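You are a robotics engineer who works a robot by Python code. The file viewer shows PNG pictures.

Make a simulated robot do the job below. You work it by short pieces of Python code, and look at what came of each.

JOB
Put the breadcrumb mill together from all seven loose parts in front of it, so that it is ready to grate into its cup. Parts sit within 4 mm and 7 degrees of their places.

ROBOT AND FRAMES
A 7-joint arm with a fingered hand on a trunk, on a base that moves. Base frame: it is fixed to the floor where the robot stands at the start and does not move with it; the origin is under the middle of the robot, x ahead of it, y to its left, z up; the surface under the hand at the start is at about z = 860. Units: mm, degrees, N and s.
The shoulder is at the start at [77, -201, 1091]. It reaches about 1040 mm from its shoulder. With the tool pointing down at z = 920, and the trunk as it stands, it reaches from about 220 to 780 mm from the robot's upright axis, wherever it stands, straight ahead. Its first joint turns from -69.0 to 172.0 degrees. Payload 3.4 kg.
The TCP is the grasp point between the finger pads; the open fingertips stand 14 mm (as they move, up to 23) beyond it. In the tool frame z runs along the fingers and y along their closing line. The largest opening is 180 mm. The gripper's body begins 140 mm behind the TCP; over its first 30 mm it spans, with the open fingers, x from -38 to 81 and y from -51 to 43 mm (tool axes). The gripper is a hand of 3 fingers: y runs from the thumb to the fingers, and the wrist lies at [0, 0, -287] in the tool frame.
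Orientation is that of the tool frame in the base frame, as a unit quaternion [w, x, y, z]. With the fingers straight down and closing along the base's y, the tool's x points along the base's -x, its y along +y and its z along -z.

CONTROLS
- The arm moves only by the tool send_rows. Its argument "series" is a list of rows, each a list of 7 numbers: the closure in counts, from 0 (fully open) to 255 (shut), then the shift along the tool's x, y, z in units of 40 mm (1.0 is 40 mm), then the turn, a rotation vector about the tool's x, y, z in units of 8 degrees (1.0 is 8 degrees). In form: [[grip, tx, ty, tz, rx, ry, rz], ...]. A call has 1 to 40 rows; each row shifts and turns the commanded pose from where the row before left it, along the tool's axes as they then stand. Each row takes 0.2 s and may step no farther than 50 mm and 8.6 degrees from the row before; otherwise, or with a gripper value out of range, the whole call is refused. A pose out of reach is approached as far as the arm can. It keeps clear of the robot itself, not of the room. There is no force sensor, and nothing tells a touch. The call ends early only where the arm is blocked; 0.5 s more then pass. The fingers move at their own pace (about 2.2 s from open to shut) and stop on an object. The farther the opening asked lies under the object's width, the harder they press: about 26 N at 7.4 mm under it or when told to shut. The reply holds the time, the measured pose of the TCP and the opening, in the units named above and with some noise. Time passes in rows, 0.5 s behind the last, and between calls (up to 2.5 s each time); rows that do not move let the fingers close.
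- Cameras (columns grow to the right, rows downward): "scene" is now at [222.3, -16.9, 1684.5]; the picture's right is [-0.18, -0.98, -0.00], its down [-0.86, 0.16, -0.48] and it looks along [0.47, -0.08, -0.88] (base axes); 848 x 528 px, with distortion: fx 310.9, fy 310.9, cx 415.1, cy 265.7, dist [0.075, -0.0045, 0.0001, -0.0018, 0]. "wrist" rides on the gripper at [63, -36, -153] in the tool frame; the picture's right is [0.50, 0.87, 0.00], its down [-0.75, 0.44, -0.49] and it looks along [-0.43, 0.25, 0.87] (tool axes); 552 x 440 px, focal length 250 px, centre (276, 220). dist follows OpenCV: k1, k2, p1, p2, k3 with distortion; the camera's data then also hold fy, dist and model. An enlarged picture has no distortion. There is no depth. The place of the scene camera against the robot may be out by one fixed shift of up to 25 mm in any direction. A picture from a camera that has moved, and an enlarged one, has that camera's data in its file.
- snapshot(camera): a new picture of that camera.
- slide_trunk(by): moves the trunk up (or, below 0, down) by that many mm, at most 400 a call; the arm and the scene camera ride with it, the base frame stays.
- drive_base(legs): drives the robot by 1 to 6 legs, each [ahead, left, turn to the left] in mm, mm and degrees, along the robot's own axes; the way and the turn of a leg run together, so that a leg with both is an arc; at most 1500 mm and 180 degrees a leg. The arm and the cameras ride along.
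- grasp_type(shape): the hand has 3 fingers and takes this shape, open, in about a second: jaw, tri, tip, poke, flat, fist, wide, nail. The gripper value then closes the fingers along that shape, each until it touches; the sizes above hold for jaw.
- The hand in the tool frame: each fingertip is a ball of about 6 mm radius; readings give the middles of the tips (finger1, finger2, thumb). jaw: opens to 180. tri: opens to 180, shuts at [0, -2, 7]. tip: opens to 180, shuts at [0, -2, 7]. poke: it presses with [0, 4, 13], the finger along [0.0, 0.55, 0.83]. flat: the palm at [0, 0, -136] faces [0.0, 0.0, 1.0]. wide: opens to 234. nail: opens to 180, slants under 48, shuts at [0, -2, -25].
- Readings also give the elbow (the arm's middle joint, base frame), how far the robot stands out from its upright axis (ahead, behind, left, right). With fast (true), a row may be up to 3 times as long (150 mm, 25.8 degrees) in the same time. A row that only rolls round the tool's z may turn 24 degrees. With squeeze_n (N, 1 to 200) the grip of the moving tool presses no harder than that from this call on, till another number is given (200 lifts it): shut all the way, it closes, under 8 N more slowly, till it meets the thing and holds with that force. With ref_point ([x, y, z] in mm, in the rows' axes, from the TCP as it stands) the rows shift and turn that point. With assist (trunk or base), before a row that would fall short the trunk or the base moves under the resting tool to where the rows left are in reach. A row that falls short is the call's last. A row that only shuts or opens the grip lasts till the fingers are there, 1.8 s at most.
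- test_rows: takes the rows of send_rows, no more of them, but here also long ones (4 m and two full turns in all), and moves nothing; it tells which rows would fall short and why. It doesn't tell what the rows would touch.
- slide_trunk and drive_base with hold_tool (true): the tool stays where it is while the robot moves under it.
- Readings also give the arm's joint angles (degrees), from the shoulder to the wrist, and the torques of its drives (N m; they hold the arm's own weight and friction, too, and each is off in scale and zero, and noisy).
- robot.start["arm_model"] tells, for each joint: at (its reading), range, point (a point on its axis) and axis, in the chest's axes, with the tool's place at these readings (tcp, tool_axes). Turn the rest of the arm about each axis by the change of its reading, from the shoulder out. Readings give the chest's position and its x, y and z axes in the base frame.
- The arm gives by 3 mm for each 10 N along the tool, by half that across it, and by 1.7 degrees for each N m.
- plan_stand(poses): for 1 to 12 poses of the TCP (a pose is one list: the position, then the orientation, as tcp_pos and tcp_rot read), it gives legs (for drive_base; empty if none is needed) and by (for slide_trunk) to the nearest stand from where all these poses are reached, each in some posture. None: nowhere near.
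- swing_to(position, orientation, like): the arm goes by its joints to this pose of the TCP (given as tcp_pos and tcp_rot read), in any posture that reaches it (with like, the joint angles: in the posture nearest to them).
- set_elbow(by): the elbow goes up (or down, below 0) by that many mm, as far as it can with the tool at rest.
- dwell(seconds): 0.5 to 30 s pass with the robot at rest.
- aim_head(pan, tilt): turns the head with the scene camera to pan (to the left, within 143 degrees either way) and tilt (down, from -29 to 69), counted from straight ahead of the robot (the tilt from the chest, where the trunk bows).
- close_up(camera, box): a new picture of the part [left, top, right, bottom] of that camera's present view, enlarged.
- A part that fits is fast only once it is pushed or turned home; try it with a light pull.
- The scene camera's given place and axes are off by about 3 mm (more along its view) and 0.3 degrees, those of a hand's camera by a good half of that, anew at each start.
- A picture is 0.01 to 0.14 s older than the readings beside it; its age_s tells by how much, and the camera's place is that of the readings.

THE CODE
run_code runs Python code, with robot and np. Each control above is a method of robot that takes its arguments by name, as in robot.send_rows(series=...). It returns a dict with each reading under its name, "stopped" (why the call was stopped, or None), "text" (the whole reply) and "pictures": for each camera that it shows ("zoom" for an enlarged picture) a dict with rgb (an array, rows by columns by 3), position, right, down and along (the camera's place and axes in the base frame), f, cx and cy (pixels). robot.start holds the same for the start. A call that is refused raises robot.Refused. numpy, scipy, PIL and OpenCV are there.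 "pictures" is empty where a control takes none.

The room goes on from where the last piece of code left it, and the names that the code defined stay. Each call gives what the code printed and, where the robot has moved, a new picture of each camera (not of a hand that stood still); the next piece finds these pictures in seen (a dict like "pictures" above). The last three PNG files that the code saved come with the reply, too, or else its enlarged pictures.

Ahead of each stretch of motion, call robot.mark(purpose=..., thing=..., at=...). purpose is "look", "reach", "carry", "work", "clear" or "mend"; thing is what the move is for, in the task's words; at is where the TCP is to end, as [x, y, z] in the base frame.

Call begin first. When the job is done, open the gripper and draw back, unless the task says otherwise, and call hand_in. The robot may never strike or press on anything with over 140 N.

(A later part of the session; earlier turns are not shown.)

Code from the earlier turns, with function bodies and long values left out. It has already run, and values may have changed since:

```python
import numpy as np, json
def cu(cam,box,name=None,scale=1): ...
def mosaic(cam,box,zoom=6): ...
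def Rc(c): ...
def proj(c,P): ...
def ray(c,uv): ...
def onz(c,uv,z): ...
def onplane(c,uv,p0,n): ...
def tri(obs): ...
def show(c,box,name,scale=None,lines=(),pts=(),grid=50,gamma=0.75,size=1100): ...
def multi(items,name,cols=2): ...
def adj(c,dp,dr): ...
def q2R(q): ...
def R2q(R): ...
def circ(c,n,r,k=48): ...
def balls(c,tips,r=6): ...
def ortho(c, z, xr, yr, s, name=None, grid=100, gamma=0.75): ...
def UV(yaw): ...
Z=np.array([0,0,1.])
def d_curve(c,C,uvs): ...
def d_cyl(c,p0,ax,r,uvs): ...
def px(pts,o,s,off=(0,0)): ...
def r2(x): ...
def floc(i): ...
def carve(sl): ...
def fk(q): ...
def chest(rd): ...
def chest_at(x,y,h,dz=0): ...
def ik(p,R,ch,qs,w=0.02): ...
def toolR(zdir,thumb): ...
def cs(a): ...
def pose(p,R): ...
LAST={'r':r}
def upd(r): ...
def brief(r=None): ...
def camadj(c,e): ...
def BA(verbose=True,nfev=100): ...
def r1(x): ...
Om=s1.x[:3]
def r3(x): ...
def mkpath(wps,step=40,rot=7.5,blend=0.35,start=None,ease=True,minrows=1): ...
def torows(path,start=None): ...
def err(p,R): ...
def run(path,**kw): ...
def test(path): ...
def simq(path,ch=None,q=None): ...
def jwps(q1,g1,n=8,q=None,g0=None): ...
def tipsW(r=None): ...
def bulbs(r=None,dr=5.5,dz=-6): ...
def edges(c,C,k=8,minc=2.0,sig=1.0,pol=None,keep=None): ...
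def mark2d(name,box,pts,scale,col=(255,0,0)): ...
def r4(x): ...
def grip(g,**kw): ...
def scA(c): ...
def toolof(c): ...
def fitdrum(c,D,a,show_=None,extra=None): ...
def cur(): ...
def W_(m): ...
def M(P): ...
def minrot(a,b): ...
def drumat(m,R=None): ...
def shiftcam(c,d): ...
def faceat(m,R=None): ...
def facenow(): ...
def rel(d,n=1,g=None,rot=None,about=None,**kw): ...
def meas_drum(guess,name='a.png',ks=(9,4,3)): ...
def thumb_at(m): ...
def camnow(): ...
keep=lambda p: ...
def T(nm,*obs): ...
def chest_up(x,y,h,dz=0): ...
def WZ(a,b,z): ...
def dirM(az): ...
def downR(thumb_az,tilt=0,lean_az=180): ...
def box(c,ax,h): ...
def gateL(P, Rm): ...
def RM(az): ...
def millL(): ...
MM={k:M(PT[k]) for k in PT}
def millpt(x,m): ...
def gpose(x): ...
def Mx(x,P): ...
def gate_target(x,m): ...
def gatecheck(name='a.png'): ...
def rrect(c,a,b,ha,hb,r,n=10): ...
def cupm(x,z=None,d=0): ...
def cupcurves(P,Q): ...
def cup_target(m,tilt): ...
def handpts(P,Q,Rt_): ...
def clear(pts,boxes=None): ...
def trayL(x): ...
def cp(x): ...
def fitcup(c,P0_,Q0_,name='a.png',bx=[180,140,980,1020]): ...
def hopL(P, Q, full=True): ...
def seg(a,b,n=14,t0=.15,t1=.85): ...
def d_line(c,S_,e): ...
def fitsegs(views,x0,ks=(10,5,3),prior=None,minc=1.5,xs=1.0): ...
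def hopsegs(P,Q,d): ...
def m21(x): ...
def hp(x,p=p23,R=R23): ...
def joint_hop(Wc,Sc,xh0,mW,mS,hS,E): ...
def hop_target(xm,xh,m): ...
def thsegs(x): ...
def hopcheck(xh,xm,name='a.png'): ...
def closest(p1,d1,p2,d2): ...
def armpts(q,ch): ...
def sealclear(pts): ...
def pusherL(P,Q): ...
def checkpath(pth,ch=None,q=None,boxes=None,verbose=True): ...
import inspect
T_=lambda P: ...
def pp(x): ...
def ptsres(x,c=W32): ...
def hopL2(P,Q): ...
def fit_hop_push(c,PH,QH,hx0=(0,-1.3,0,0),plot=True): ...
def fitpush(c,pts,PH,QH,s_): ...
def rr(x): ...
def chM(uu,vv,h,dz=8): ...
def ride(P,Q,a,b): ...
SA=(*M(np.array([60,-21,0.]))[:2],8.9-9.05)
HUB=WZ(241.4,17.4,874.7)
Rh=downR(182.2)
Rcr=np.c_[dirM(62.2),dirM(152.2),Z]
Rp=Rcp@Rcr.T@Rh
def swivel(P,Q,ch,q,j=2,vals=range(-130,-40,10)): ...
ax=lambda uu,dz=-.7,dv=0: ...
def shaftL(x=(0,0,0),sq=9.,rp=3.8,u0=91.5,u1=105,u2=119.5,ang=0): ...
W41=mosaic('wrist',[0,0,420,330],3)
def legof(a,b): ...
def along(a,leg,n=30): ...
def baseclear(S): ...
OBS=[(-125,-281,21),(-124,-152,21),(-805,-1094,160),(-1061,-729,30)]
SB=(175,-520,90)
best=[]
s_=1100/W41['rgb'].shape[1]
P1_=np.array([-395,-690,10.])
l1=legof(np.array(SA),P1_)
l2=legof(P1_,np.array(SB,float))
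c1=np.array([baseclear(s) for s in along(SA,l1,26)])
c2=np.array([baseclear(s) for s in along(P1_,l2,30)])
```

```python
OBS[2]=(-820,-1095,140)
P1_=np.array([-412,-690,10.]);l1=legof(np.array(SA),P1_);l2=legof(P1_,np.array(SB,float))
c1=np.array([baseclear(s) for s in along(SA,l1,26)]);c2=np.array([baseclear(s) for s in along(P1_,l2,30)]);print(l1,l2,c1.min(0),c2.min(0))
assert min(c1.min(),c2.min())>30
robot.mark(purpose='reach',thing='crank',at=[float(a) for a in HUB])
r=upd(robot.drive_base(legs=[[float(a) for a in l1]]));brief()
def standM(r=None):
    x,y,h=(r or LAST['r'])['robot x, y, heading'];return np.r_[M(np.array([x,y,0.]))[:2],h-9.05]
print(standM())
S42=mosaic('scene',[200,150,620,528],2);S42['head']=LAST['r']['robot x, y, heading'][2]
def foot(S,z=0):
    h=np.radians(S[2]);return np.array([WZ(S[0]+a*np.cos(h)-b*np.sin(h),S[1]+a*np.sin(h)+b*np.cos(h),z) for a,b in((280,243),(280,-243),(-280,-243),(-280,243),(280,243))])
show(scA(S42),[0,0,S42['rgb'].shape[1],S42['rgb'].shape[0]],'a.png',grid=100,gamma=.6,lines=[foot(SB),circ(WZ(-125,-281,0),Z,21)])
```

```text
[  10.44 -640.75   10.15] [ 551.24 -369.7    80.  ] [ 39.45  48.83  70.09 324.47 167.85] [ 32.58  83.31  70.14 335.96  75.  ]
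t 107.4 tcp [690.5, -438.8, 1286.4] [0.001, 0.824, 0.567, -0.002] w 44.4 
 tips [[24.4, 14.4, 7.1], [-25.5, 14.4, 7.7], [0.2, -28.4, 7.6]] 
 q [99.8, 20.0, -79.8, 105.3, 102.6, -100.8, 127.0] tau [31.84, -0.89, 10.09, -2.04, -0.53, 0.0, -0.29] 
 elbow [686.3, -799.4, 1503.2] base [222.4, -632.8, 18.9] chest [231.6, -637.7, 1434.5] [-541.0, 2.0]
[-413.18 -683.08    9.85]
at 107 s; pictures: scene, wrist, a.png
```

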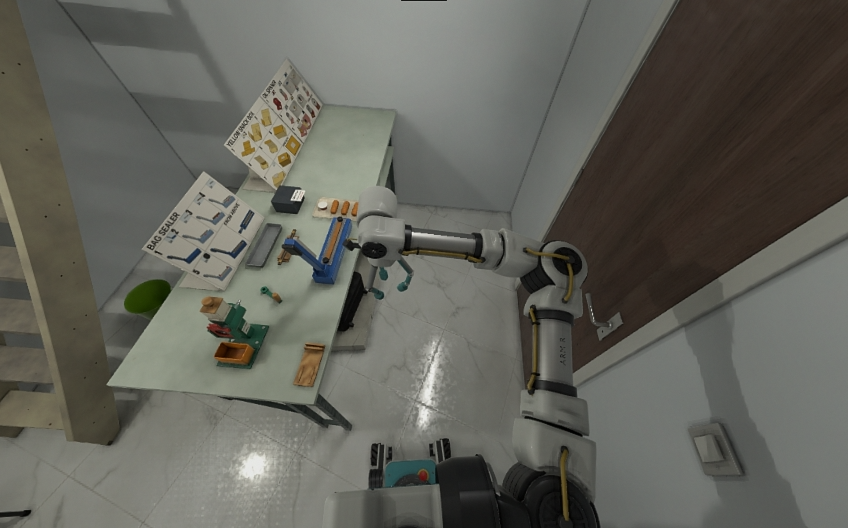

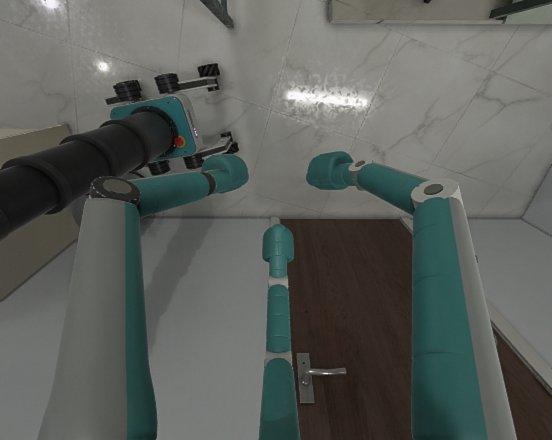

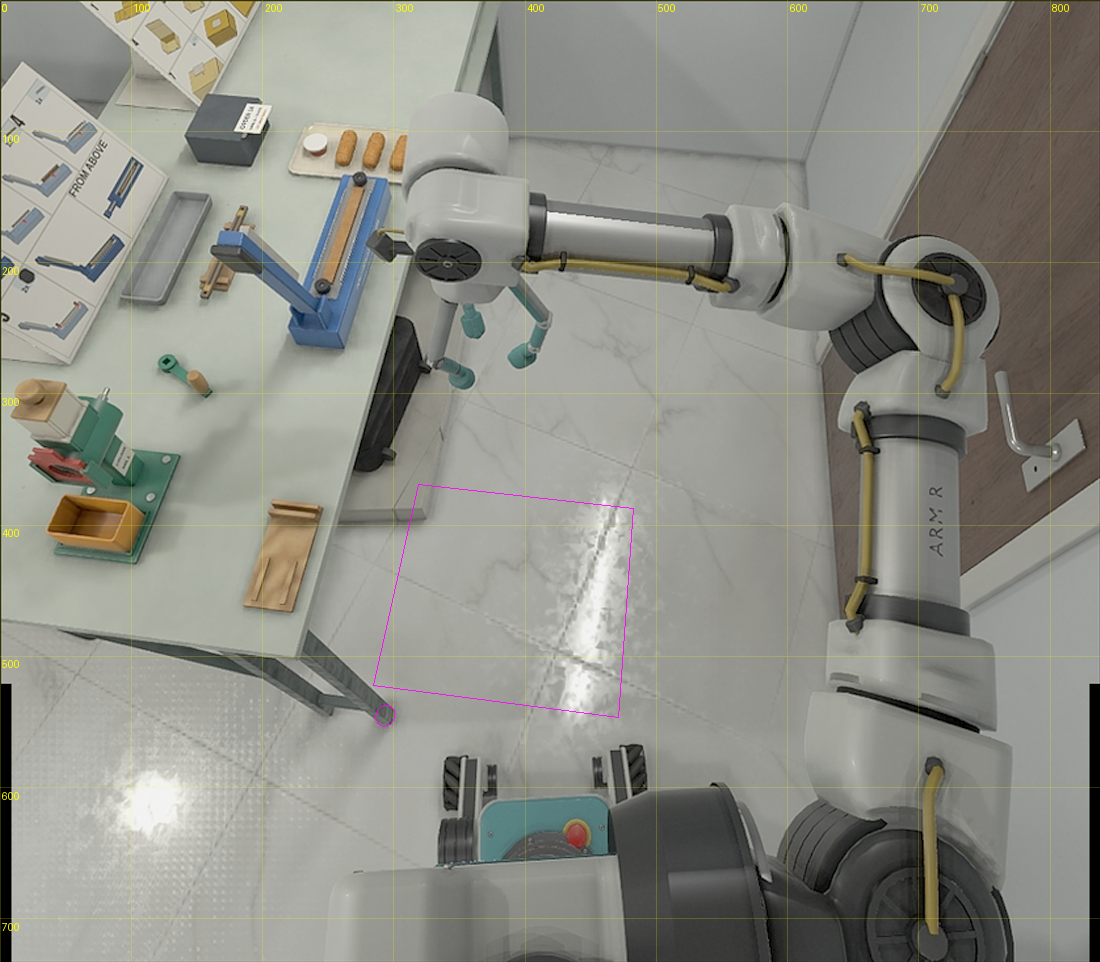

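```python
c=scA(S42);s_=1100/S42['rgb'].shape[1]
for n,q in dict(plat_corner=(426,519),plat_left=(340,524),plat_far=(452,400),wall1=(822,370),wall2=(838,610),wallfar=(805,165),legB=(390,726)).items():print(n,M(onz(c,np.array(q)/s_,0))[:2].round())
Wm=mosaic('wrist',[90,0,552,240],2.4)
show(Wm,[0,0,Wm['rgb'].shape[1],Wm['rgb'].shape[0]],'a.png',grid=100,gamma=.6,lines=[foot(SB),foot(standM())])
S43=mosaic('scene',[310,280,470,500],4);S43['head']=S42['head']
show(scA(S43),[0,0,S43['rgb'].shape[1],S43['rgb'].shape[0]],'b.png',grid=100,gamma=.6)
S44=mosaic('scene',[190,285,290,375],6);S44['head']=S42['head']
show(scA(S44),[0,0,S44['rgb'].shape[1],S44['rgb'].shape[0]],'c.png',grid=0,gamma=.7)
```

```text
plat_corner [ 329. -278.]
plat_left [290. -64.]
plat_far [ 671. -279.]
wall1 [  890. -1309.]
wall2 [  225. -1303.]
wallfar [ 1698. -1305.]
legB [-144. -296.]
at 107 s; pictures: a.png, b.png, c.png
```

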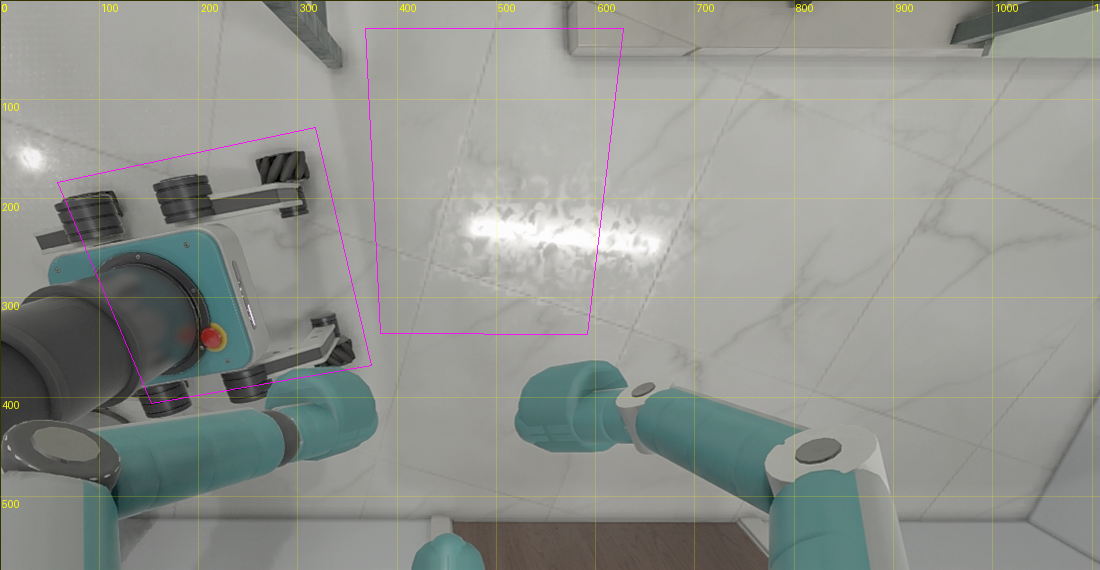

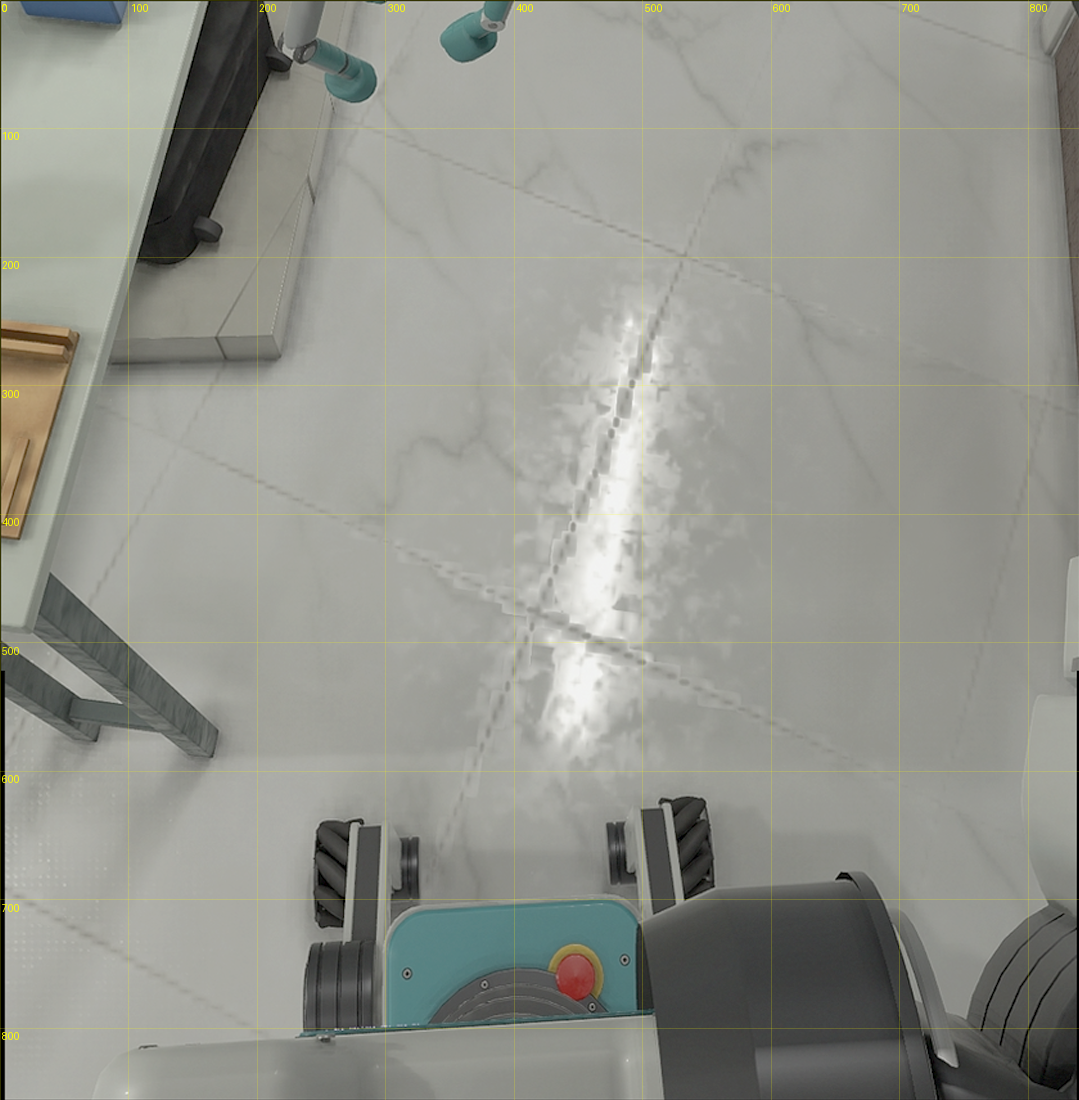

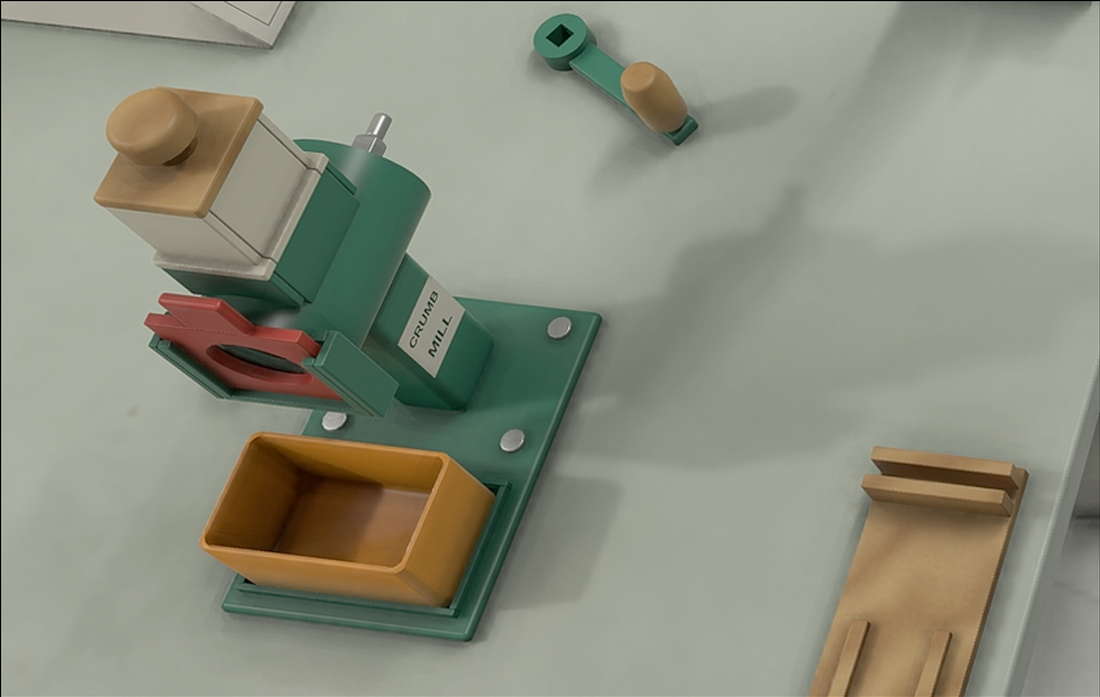

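```python
S1_=standM()
# wheel extents from the pictures
c=scA(S43);s_=1100/S43['rgb'].shape[0]
def body(P,S=S1_):
    h=np.radians(S[2]);d=M(P)[:2]-S[:2];return np.array([d[0]*np.cos(h)+d[1]*np.sin(h),-d[0]*np.sin(h)+d[1]*np.cos(h)])
for q in[(316,822),(360,819),(420,838),(662,799),(706,798),(607,822),(305,944),(420,903),(615,897)]:print(q,body(onz(c,np.array(q)/s_,70)).round(),end=';')
s2=1100/Wm['rgb'].shape[1]
for q in[(303,151),(308,176),(205,175),(115,192),(350,340),(356,358)]:print(q,body(onz(Wm,np.array(q)/s2,70)).round(),end=';')
print()
RECTS=[((-280,185),(-245,245)),((185,280),(115,222)),((185,280),(-222,-115))]
OP=np.array([(a,b) for a in(-142,-110) for b in(-297,-266,-137,-166)]+[(a,-278) for a in range(329,800,20)]+[(329-(b+278)*.18,b) for b in range(-278,-60,20)]+[(a,-1290) for a in range(-600,900,50)]+[(-820+140*np.cos(t),-1095+140*np.sin(t)) for t in np.linspace(0,3,12)],float)
def bc2(S):
    h=np.radians(S[2]);b=(OP-S[:2])@np.array([[np.cos(h),-np.sin(h)],[np.sin(h),np.cos(h)]]);o=[]
    for r_ in RECTS:
        r_=np.array(r_,float);o.append(np.linalg.norm(np.maximum(np.maximum(r_[:,0]-b,b-r_[:,1]),0),axis=1))
    d=np.min(o,0);return d[:8].min(),d[8:43].min(),d[43:].min(),np.linalg.norm(np.maximum([-170-S[0],-320-S[1]],0))-125
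p,R=cur()
for SB in[(140,-545,105),(130,-550,105),(140,-560,105),(120,-540,110),(150,-590,95)]:
    l2=legof(S1_,np.array(SB,float));A_=along(S1_,l2,40);c2=np.array([bc2(s) for s in A_])
    hc=min(sealclear(handpts(*ride(p,R,S1_,s),28))[0] for s in A_)
    print(SB,l2.round(),c2.min(0).round(),c2[-1].round(),'hand',hc)
```

```text
(316, 822) [258. 206.];(360, 819) [258. 158.];(420, 838) [237.  94.];(662, 799) [ 260. -168.];(706, 798) [ 258. -215.];(607, 822) [ 241. -107.];(305, 944) [147. 214.];(420, 903) [177.  95.];(615, 897) [ 172. -110.];(303, 151) [257. 204.];(308, 176) [255. 161.];(205, 175) [ 54. 198.];(115, 192) [-135.  200.];(350, 340) [ 258. -162.];(356, 358) [ 262. -204.];
(140, -545, 105) [ 466. -441.   95.] [ 24.  25.  73. 100.] [ 24.  25. 412. 100.] hand 55
(130, -550, 105) [ 455. -434.   95.] [ 26.  32.  73. 105.] [ 26.  32. 406. 105.] hand 61
(140, -560, 105) [ 452. -450.   95.] [ 39.  34.  73. 115.] [ 39.  34. 397. 115.] hand 60
(120, -540, 110) [ 446. -444.  100.] [27. 41. 73. 95.] [ 27.  41. 403.  95.] hand 79
(150, -590, 95) [ 458. -428.   85.] [ 36.  14.  73. 145.] [ 36.  14. 400. 145.] hand 28
at 107 s; pictures: none, as the robot has not moved
```

```python
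SB=(130,-548,107);chB=chM(*SB)
l2=legof(S1_,np.array(SB,float));A_=along(S1_,l2,40);c2=np.array([bc2(s) for s in A_]);print(l2,c2.min(0),c2[-1])
P1,R1=ride(p,R,S1_,SB);qA=np.array(LAST['r']['joint angles'])
print('--pick');p1=mkpath([(HUB+Z*120,Rh,185),(HUB,Rh,185)],step=90,rot=25,start=(P1,R1));q1=checkpath(p1,chB,qA)
print('--place');p2_=mkpath([(HUB+Z*140,Rh,225),(WZ(190,0,1030),Rp,225),(WZ(106,0,1010),Rp,225)],step=60,rot=15,start=(HUB,Rh));q2=checkpath(p2_,chB,q1)
swivel(WZ(106,0,1010),Rp,chB,q2,vals=range(-140,-80,15))
for th in (210,270,330):
    print('cap',th);swivel(WZ(41,103,877),downR(th,6,0),chB,np.array([60,20,-100,70,60,-60,100.]),vals=range(-130,-70,20))
```

```text
[ 451.69 -443.26   97.15] [ 30.2   28.52  73.02 103.  ] [ 30.2   28.52 403.23 103.  ]
--pick
[ -15.  -64. 1253.] [ 97.  26. -82. 110. 100. -98. 132.] 0.0 (98.5, 'knob') 339.6 (210, 41) (182, 2)
[  41.  -46. 1197.] [ 92.  35. -85. 116.  95. -95. 141.] 0.0 (30.3, 'knob') 279.5 (167, 32) (186, 2)
[  97.  -28. 1140.] [ 88.  43. -89. 119.  89. -91. 148.] 0.0 (16.3, 'pusher') 224.9 (145, 32) (161, 13)
[ 153.  -10. 1084.] [ 82.  50. -92. 119.  83. -86. 154.] 0.0 (20.8, 'hopper') 185.8 (141, 32) (126, 15)
[ 206.    6. 1024.] [ 77.  55. -94. 116.  77. -80. 159.] 0.0 (52.4, 'barrel') 159.0 (144, 78) (99, 18)
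[241.  17. 952.] [ 71.  56. -97. 111.  72. -73. 162.] 0.0 (77.0, 'barrel') 137.0 (145, 78) (95, 18)
[241.  17. 899.] [ 66.  54. -99. 106.  68. -68. 162.] 0.0 (70.9, 'tray') 114.3 (144, 78) (96, 18)
[241.  17. 875.] [ 65.  52. -99. 103.  67. -66. 162.] 0.0 (67.2, 'tray') 105.9 (145, 78) (93, 15)
--place
[241.  17. 906.] [ 67.  54. -98. 106.  68. -69. 162.] 0.0 (76.4, 'tray') 117.0 (145, 78) (96, 18)
[241.  17. 963.] [ 71.  57. -96. 111.  72. -74. 163.] 0.0 (81.7, 'barrel') 141.9 (146, 78) (96, 18)
[ 237.   16. 1002.] [ 72.  63. -95. 121.  66. -70. 160.] 0.0 (93.5, 'barrel') 185.1 (118, 78) (68, 18)
[ 232.   14. 1014.] [ 69.  70. -96. 128.  55. -60. 155.] 0.0 (98.0, 'barrel') 221.6 (91, 78) (44, 18)
[ 227.   12. 1019.] [ 65.  76. -98. 130.  42. -47. 150.] 0.0 (99.8, 'barrel') 247.4 (80, 78) (45, 18)
[ 221.   11. 1021.] [ 59.  80. -99. 129.  27. -30. 148.] 0.0 (102.7, 'barrel') 209.9 (82, 78) (55, 18)
[ 216.    9. 1022.] [ 43.  82. -89. 122.   3. -12. 157.] 0.0 (102.0, 'barrel') 162.7 (92, 78) (85, 18)
[ 211.    7. 1024.] [ -0.  77. -45. 115.  -0.   3. 143.] 0.0 (99.7, 'barrel') 124.0 (98, 75) (95, 18)
[ 205.    5. 1025.] [ -4.  72. -40. 106.  -1.  19. 131.] 0.0 (97.2, 'barrel') 88.4 (94, 79) (106, 18)
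[ 198.    3. 1027.] [  0.  66. -42.  95.  -5.  36. 123.] 0.0 (93.1, 'barrel') 62.9 (98, 79) (120, 18)
[ 188.    2. 1027.] [  8.  59. -46.  83.  -9.  53. 117.] 0.0 (85.2, 'barrel') 64.7 (106, 79) (135, 18)
[ 159.   -0. 1023.] [ 16.  51. -50.  70. -13.  66. 111.] 0.0 (58.0, 'barrel') 29.1 (112, 79) (140, 18)
[ 123.   -0. 1014.] [ 17.  48. -51.  70. -14.  63. 111.] 0.0 (22.1, 'barrel') 20.5 (107, 79) (119, 15)
[ 106.   -0. 1010.] [ 18.  46. -52.  70. -15.  61. 111.] 0.0 (5.5, 'barrel') 16.6 (108, 79) (107, 14)
[  70.   49. -140.   82.   50.   68.   71.] 0.0 elb [ 510. -154. 1322.] w5 [393. -65. 997.] w7 [ 393.    0. 1010.] (59.6, 'strip', 18) (98, 18)
[  61.   53. -125.   81.   39.   63.   77.] 0.0 elb [ 532. -179. 1298.] w5 [393. -63. 991.] w7 [ 393.    0. 1010.] (52.8, 'strip', 18) (99, 18)
[  52.   55. -110.   79.   29.   60.   83.] 0.0 elb [ 545. -203. 1274.] w5 [393. -61. 984.] w7 [ 393.    0. 1010.] (45.7, 'strip', 18) (100, 18)
[ 42.  55. -95.  77.  19.  59.  90.] 0.0 elb [ 552. -225. 1249.] w5 [393. -58. 977.] w7 [ 393.    0. 1010.] (38.2, 'strip', 18) (102, 18)
cap 210
[  86.   17. -130.   71.  104.  -44.  127.] 0.0 elb [ 291.  -87. 1389.] w5 [  45.   42. 1165.] w7 [  71.  103. 1163.] (-25.8, 'knob', 18) (113, 8)
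[  76.   23. -110.   72.   87.  -56.  129.] 0.0 elb [ 329.  -96. 1335.] w5 [  47.   41. 1165.] w7 [  71.  103. 1163.] (-26.5, 'knob', 18) (92, 8)
[ 64.  24. -90.  71.  73. -68. 126.] 0.0 elb [ 343. -117. 1279.] w5 [  44.   42. 1165.] w7 [  71.  103. 1163.] (-25.5, 'knob', 18) (69, 8)
cap 270
[  86.   17. -130.   71.  104.  -44.   67.] 0.0 elb [ 291.  -87. 1389.] w5 [  45.   42. 1165.] w7 [  71.  103. 1163.] (-25.7, 'knob', 18) (113, 8)
[  76.   23. -110.   72.   87.  -56.   69.] 0.0 elb [ 329.  -96. 1335.] w5 [  47.   41. 1165.] w7 [  71.  103. 1163.] (-26.5, 'knob', 18) (92, 8)
[ 64.  24. -90.  71.  73. -68.  66.] 0.0 elb [ 343. -117. 1279.] w5 [  44.   42. 1165.] w7 [  71.  103. 1163.] (-25.4, 'knob', 18) (68, 8)
cap 330
[  86.   17. -130.   71.  104.  -44.    7.] 0.0 elb [ 291.  -87. 1389.] w5 [  45.   42. 1165.] w7 [  71.  103. 1163.] (-25.7, 'knob', 18) (113, 8)
[  76.   23. -110.   72.   87.  -56.    9.] 0.0 elb [ 329.  -96. 1335.] w5 [  47.   41. 1165.] w7 [  71.  103. 1163.] (-26.5, 'knob', 18) (92, 8)
[ 64.  24. -90.  71.  73. -68.   6.] 0.0 elb [ 343. -117. 1279.] w5 [  44.   42. 1165.] w7 [  71.  103. 1163.] (-25.4, 'knob', 18) (68, 8)
at 107 s; pictures: none, as the robot has not moved
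```

```python
r=upd(robot.drive_base(legs=[[float(a) for a in l2]]));brief();print(standM())
hd=LAST['r']['robot x, y, heading'][2]
S45=mosaic('scene',[420,200,620,360],5);S45['head']=hd
show(scA(S45),[0,0,S45['rgb'].shape[1],S45['rgb'].shape[0]],'a.png',grid=100,gamma=.7,lines=shaftL()+[circ(HUB,Z,14),circ(WZ(41,103,878.8),Z,11.5)])
```

```text
t 112.0 tcp [487.5, 29.3, 1286.0] [0.003, 0.114, 0.993, 0.0] w 44.4 
 tips [[24.4, 14.4, 7.1], [-25.5, 14.4, 7.7], [0.2, -28.4, 7.6]] 
 q [99.7, 20.3, -79.8, 105.6, 102.6, -100.8, 127.0] tau [32.06, -0.62, 10.08, -1.69, -0.56, 0.01, -0.11] 
 elbow [840.2, 75.4, 1503.4] base [740.8, -402.3, 116.5] chest [743.8, -400.9, 1433.7] [-541.0, 2.0]
[ 135.03 -536.99  107.45]
at 112 s; pictures: scene, wrist, a.png
```

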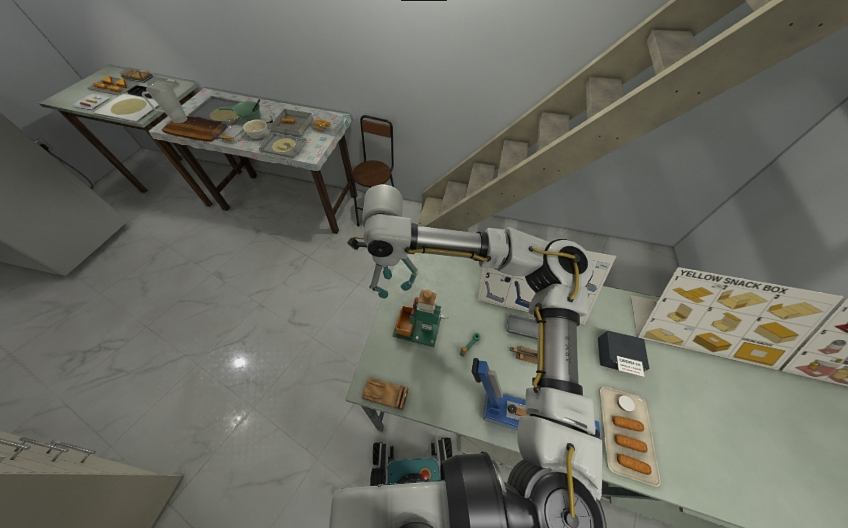

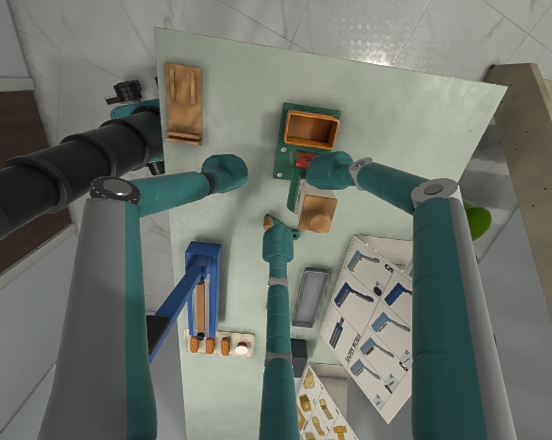

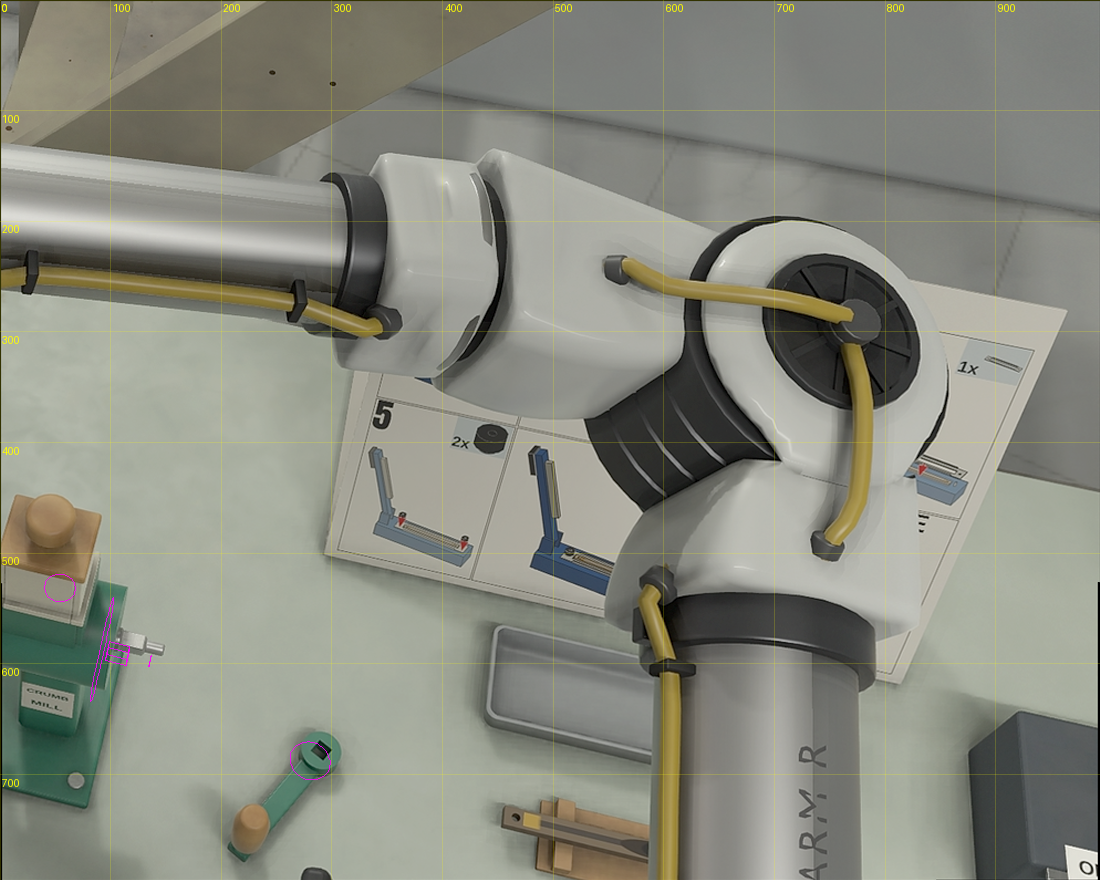

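```python
W46=mosaic('wrist',[250,90,390,250],5)
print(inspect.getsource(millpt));print(Mx);print(list(MM.items())[:30] if isinstance(MM,dict) else MM)
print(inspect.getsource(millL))
show(W46,[0,0,W46['rgb'].shape[1],W46['rgb'].shape[0]],'a.png',grid=100,gamma=.7,lines=pusherL(WZ(40,0,1119.5+33.3),RM(0))[:4]+[circ(HUB,Z,14),circ(WZ(41,103,878.8),Z,11.5)]+list(millL(Mx)))
```

```text
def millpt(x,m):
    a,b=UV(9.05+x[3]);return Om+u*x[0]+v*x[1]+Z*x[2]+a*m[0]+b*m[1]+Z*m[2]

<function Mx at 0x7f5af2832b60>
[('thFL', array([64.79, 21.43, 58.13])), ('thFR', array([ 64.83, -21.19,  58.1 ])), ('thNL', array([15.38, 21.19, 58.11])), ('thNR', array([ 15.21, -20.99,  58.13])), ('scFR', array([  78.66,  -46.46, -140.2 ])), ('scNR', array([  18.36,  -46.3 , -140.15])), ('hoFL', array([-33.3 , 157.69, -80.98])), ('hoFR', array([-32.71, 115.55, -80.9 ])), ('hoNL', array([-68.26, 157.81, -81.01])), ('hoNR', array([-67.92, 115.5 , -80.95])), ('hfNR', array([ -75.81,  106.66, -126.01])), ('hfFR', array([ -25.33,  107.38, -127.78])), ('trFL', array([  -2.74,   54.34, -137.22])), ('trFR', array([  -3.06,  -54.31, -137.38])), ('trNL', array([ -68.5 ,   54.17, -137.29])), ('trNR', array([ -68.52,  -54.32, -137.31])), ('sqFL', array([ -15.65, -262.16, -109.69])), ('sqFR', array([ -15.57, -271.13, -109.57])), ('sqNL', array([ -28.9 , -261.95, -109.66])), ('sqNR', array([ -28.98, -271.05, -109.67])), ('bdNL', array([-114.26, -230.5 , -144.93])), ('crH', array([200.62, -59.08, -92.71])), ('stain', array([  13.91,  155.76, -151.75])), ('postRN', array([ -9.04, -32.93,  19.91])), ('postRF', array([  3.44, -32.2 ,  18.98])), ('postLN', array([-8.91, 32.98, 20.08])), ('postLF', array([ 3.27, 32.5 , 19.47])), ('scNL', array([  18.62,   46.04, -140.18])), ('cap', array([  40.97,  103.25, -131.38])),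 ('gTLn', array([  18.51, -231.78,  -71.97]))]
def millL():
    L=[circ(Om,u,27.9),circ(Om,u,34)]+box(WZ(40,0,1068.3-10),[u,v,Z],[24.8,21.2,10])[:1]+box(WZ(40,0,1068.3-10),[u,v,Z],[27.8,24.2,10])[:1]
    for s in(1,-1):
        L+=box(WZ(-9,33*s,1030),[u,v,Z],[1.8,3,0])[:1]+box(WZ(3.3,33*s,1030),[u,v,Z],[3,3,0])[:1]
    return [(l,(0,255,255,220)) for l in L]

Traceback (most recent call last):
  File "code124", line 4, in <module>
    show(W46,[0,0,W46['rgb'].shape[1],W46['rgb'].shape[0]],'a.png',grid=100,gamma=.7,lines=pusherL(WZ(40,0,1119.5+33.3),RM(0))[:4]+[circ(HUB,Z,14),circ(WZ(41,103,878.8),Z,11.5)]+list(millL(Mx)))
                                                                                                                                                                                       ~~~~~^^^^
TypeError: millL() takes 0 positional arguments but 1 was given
at 112 s; pictures: 824_zoom.png, 825_zoom.png, 826_zoom.png
```

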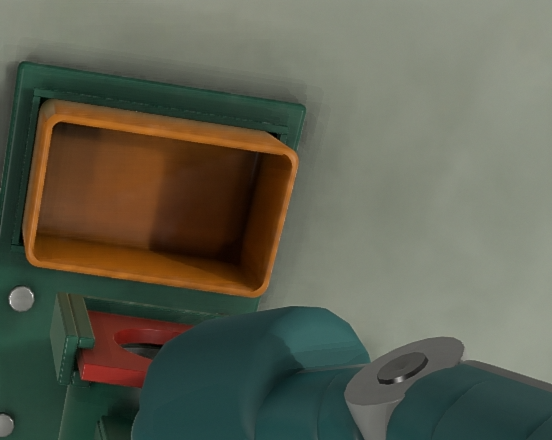

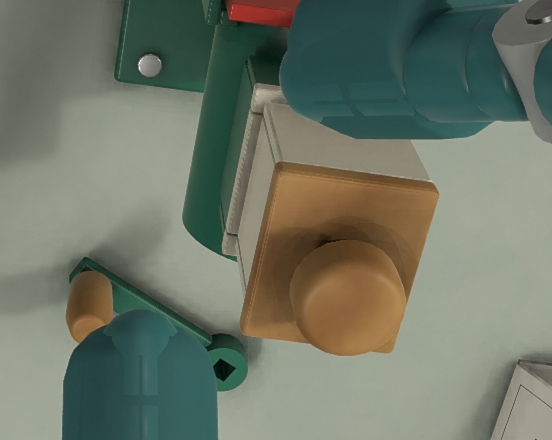

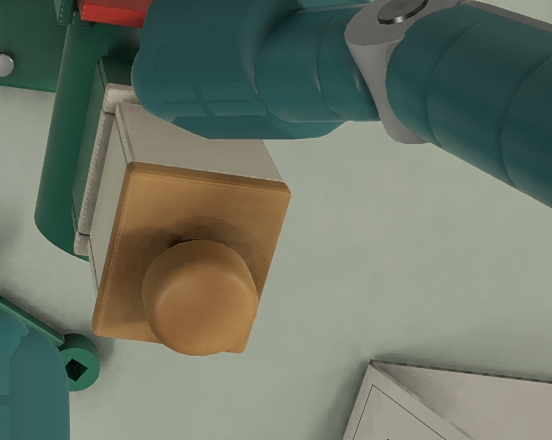

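```python
mp=lambda k:Om+RM(0)@MM[k]
show(W46,[0,0,W46['rgb'].shape[1],W46['rgb'].shape[0]],'a.png',grid=100,gamma=.7,lines=pusherL(WZ(40,0,1119.5+33.3),RM(0))[:4]+[circ(HUB,Z,14),circ(WZ(41,103,878.8),Z,11.5)]+millL(),pts=[mp(k) for k in('scFR','scNR','trNL','trNR','crH','stain')])
```

```text
at 112 s; pictures: a.png
```

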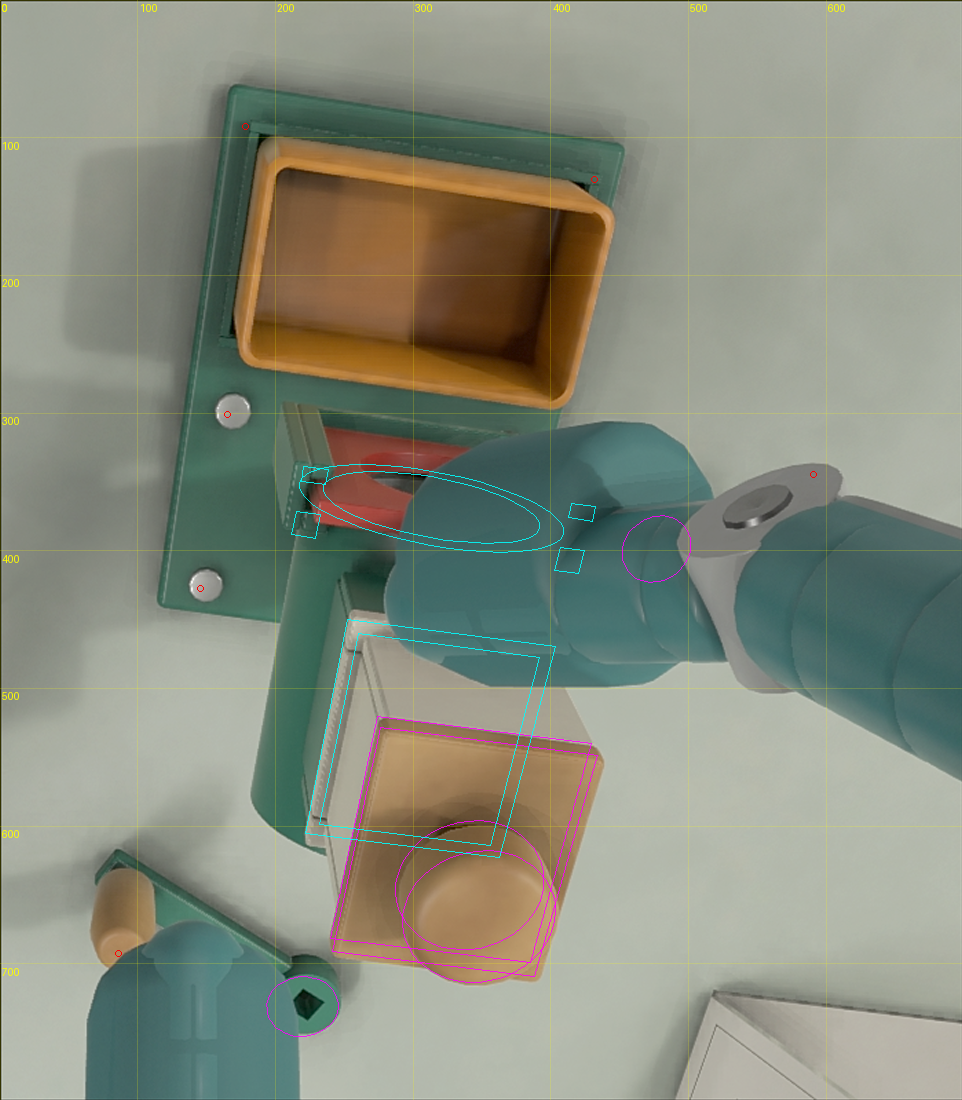

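```python
robot.mark(purpose='reach',thing='crank',at=[float(a) for a in HUB+Z*2])
pth=mkpath([(WZ(175,0,1215),downR(205),190),(HUB+Z*150,Rh,190),(HUB+Z*45,Rh,190)],step=45,rot=7.8,blend=[.48,.45])
checkpath(pth);test(pth)
```

```text
[ -27.  -64. 1281.] [  99.   24.  -80.  107.  102. -100.  129.] 0.0 (123.8, 'knob') 357.6 (226, 41) (184, 2)
[  12.  -52. 1268.] [  98.   30.  -81.  111.  102. -100.  135.] 0.0 (105.0, 'knob') 351.1 (198, 41) (190, 2)
[  51.  -40. 1255.] [ 97.  35. -82. 114. 101. -99. 139.] 0.0 (88.8, 'knob') 337.3 (176, 41) (198, 2)
[  89.  -27. 1242.] [ 96.  41. -83. 117. 100. -98. 143.] 0.0 (79.6, 'knob') 324.9 (160, 41) (206, 1)
[ 126.  -16. 1223.] [ 95.  46. -84. 119.  98. -97. 147.] 0.0 (71.4, 'knob') 311.6 (152, 41) (213, 1)
[ 159.   -6. 1198.] [ 93.  51. -85. 120.  95. -95. 150.] 0.0 (73.7, 'knob') 295.2 (148, 32) (211, 14)
[ 186.    3. 1166.] [ 90.  54. -87. 121.  92. -93. 154.] 0.0 (77.8, 'knob') 272.2 (148, 32) (190, 18)
[ 205.    8. 1128.] [ 87.  57. -89. 121.  87. -89. 157.] 0.0 (79.3, 'hopper') 244.3 (149, 32) (162, 18)
[ 219.   12. 1087.] [ 83.  58. -91. 120.  83. -86. 160.] 0.0 (83.4, 'hopper') 215.5 (148, 32) (135, 18)
[ 231.   15. 1046.] [ 79.  59. -93. 118.  79. -82. 162.] 0.0 (82.5, 'barrel') 189.2 (148, 32) (115, 18)
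[ 240.   17. 1004.] [ 76.  59. -95. 116.  75. -78. 164.] 0.0 (82.5, 'barrel') 165.2 (149, 32) (101, 18)
[241.  17. 961.] [ 72.  57. -97. 113.  72. -74. 164.] 0.0 (77.8, 'barrel') 142.6 (146, 78) (95, 18)
[241.  17. 933.] [ 70.  56. -98. 110.  70. -71. 164.] 0.0 (77.8, 'barrel') 130.8 (145, 78) (95, 18)
[241.  17. 920.] [ 69.  55. -99. 109.  69. -70. 164.] 0.0 (77.8, 'barrel') 124.7 (145, 78) (95, 18)
14 rows: every row is in reach
fingertips at the last pose, as now bent (base frame): [[770.0, 189.0, 914.0], [780.0, 140.0, 913.0], [732.0, 156.0, 913.0]]
at 112 s; pictures: scene, wrist
```

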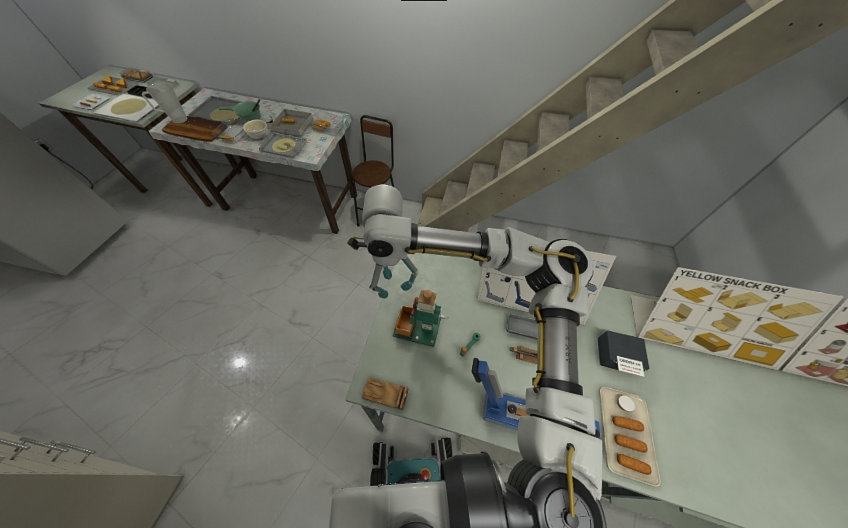

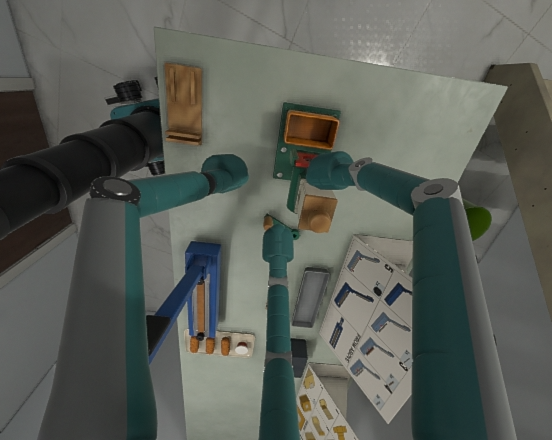

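```python
S47=robot.close_up(camera='scene',box=[405,280,490,345])['pictures']['zoom'];S47['head']=hd
show(S47,[0,0,S47['rgb'].shape[1],S47['rgb'].shape[0]],'b.png',grid=50,gamma=.7)
r=run(pth)
def crankL(P,Q):
    """P: middle of the hub's outer face; Q: x handle->hub, z outward"""
    L=lambda a,b,z:P+Q@[a,b,z]
    return [circ(P,Q[:,2],14),circ(L(0,0,-15.2),Q[:,2],14),box(P,Q.T,[5.45,5.45,0])[0],box(L(0,0,-15.2),Q.T,[5.45,5.45,0])[0]]+box(L(-52.5,0,-11.4),Q.T,[41,7.5,3.8])+[circ(L(-86,0,42.7),Q[:,2],7),circ(L(-86,0,18),Q[:,2],11)]
W48=mosaic('wrist',[130,80,400,340],4)
show(W48,[0,0,W48['rgb'].shape[1],W48['rgb'].shape[0]],'a.png',grid=100,gamma=.7,lines=crankL(HUB,Rcr))
```

```text
14 rows; err pos(u,v,z) [ 0.58 -0.18  0.5 ] rot(u,v,z) [ 0.17 -0.12 -0.03]
t 116.2 tcp [758.5, 162.7, 919.7] [-0.001, 0.634, 0.773, 0.001] w 44.4 
 tips [[24.4, 14.4, 7.1], [-25.5, 14.4, 7.7], [0.2, -28.4, 7.6]] 
 q [68.5, 55.4, -98.2, 110.0, 68.2, -70.6, 164.8] tau [26.31, 2.71, 9.32, 3.65, -0.44, -0.21, -0.12] 
 elbow [1078.4, 35.5, 1338.8] base [740.9, -402.5, 116.4] chest [745.8, -401.4, 1432.8] [-541.0, 2.0]
at 116 s; pictures: scene, wrist, b.png, a.png
```

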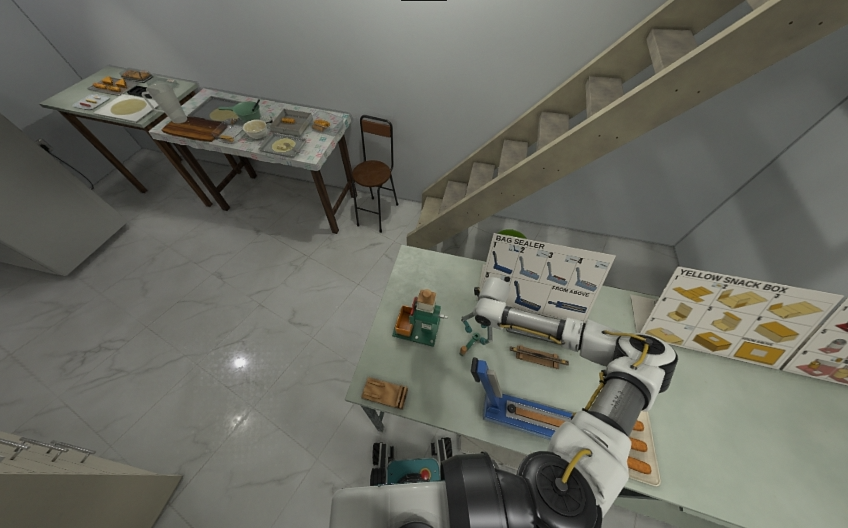

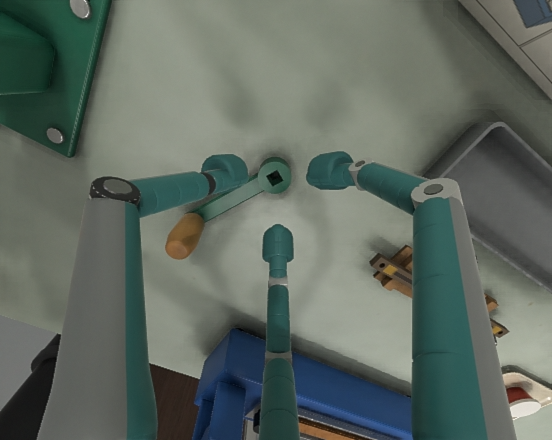

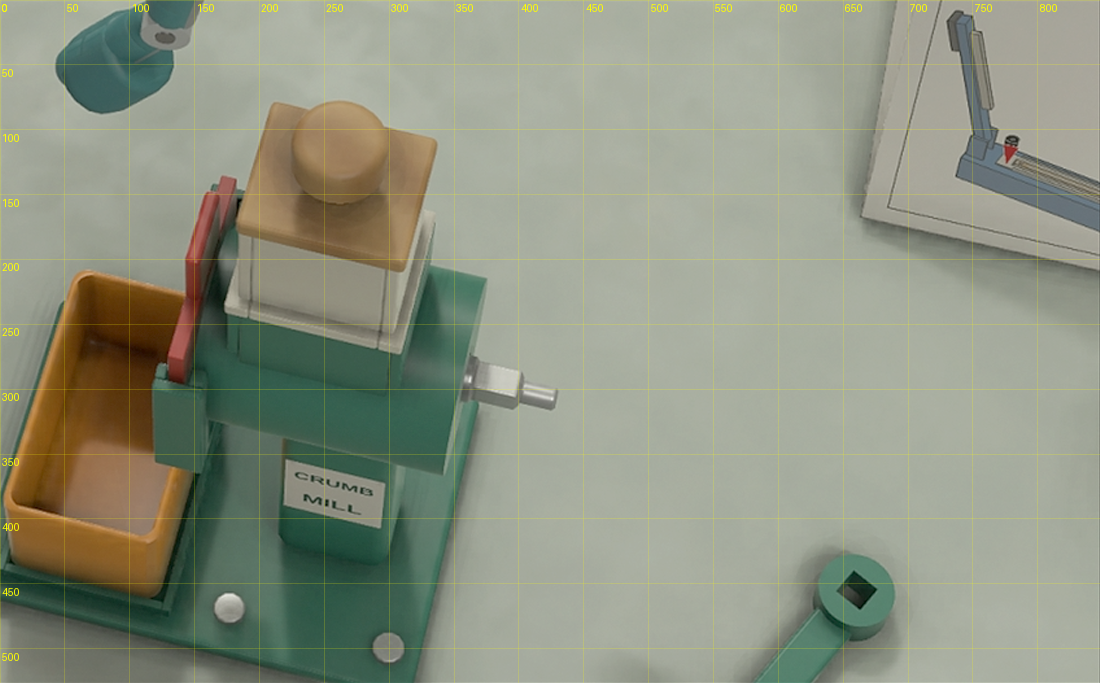

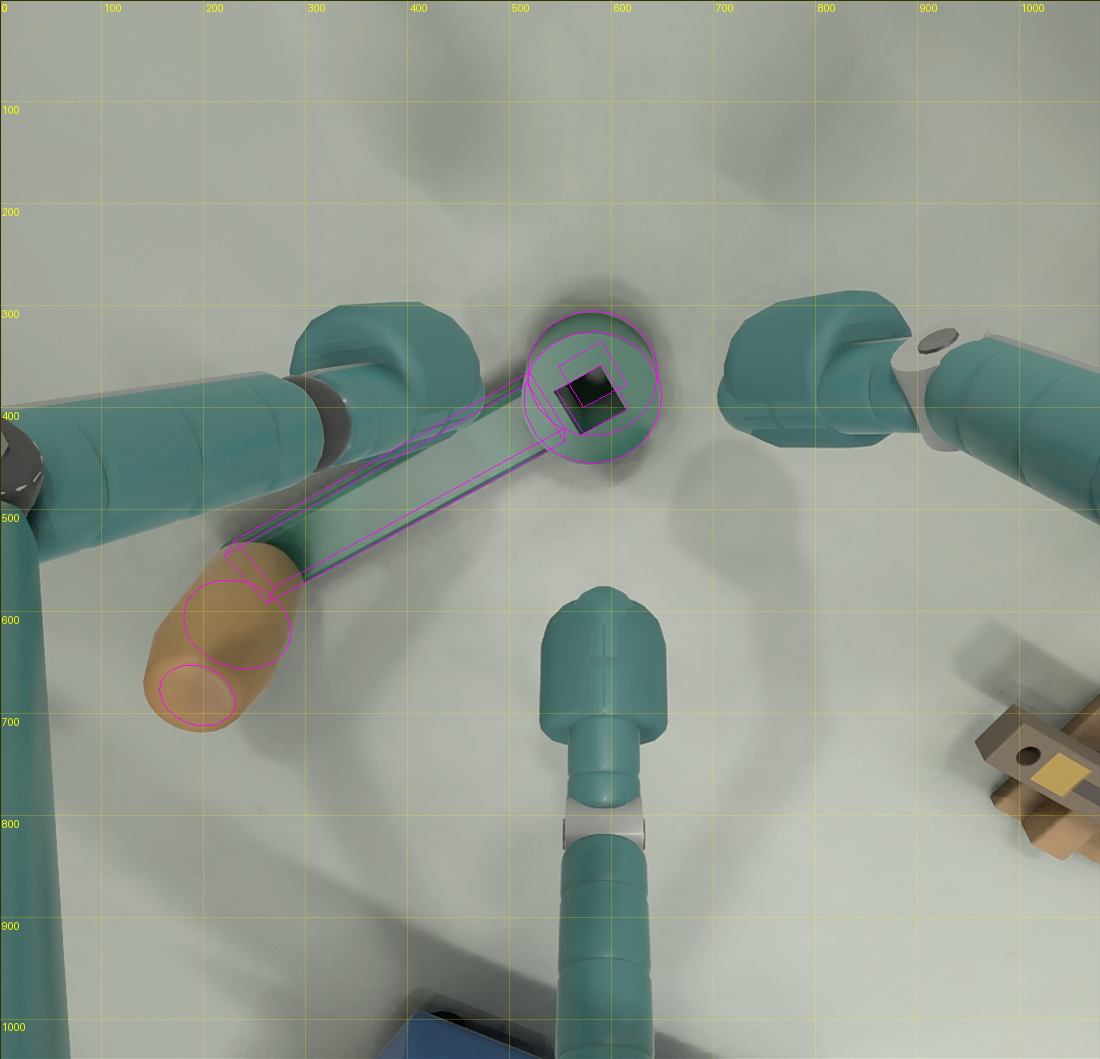

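```python
Pg=HUB+Z*0.8
pth=mkpath([(Pg,Rh,195)],step=16,minrows=4)
pth=pth+[(Pg,Rh,195),(Pg,Rh,255)]
r=run(pth,squeeze_n=16)
W49=mosaic('wrist',[130,130,360,330],4)
show(W49,[0,0,W49['rgb'].shape[1],W49['rgb'].shape[0]],'a.png',grid=100,gamma=.7,lines=crankL(HUB,Rcr))
```

```text
7 rows; err pos(u,v,z) [ 0.16 -0.55  1.21] rot(u,v,z) [-0.18 -0.02  0.02]
t 119.0 tcp [759.0, 161.2, 876.0] [0.002, 0.634, 0.773, -0.001] w 22.9 
 tips [[14.7, 9.2, 6.4], [-16.0, 8.9, 7.6], [-0.6, -15.5, 6.6]] 
 q [65.0, 52.9, -100.0, 105.1, 65.9, -66.3, 164.1] tau [26.02, 1.98, 9.04, 3.44, -0.61, -0.1, -0.17] 
 elbow [1065.9, 33.7, 1321.3] base [740.9, -402.5, 116.4] chest [746.6, -401.5, 1434.2] [-541.0, 2.0]
at 119 s; pictures: scene, wrist, a.png
```

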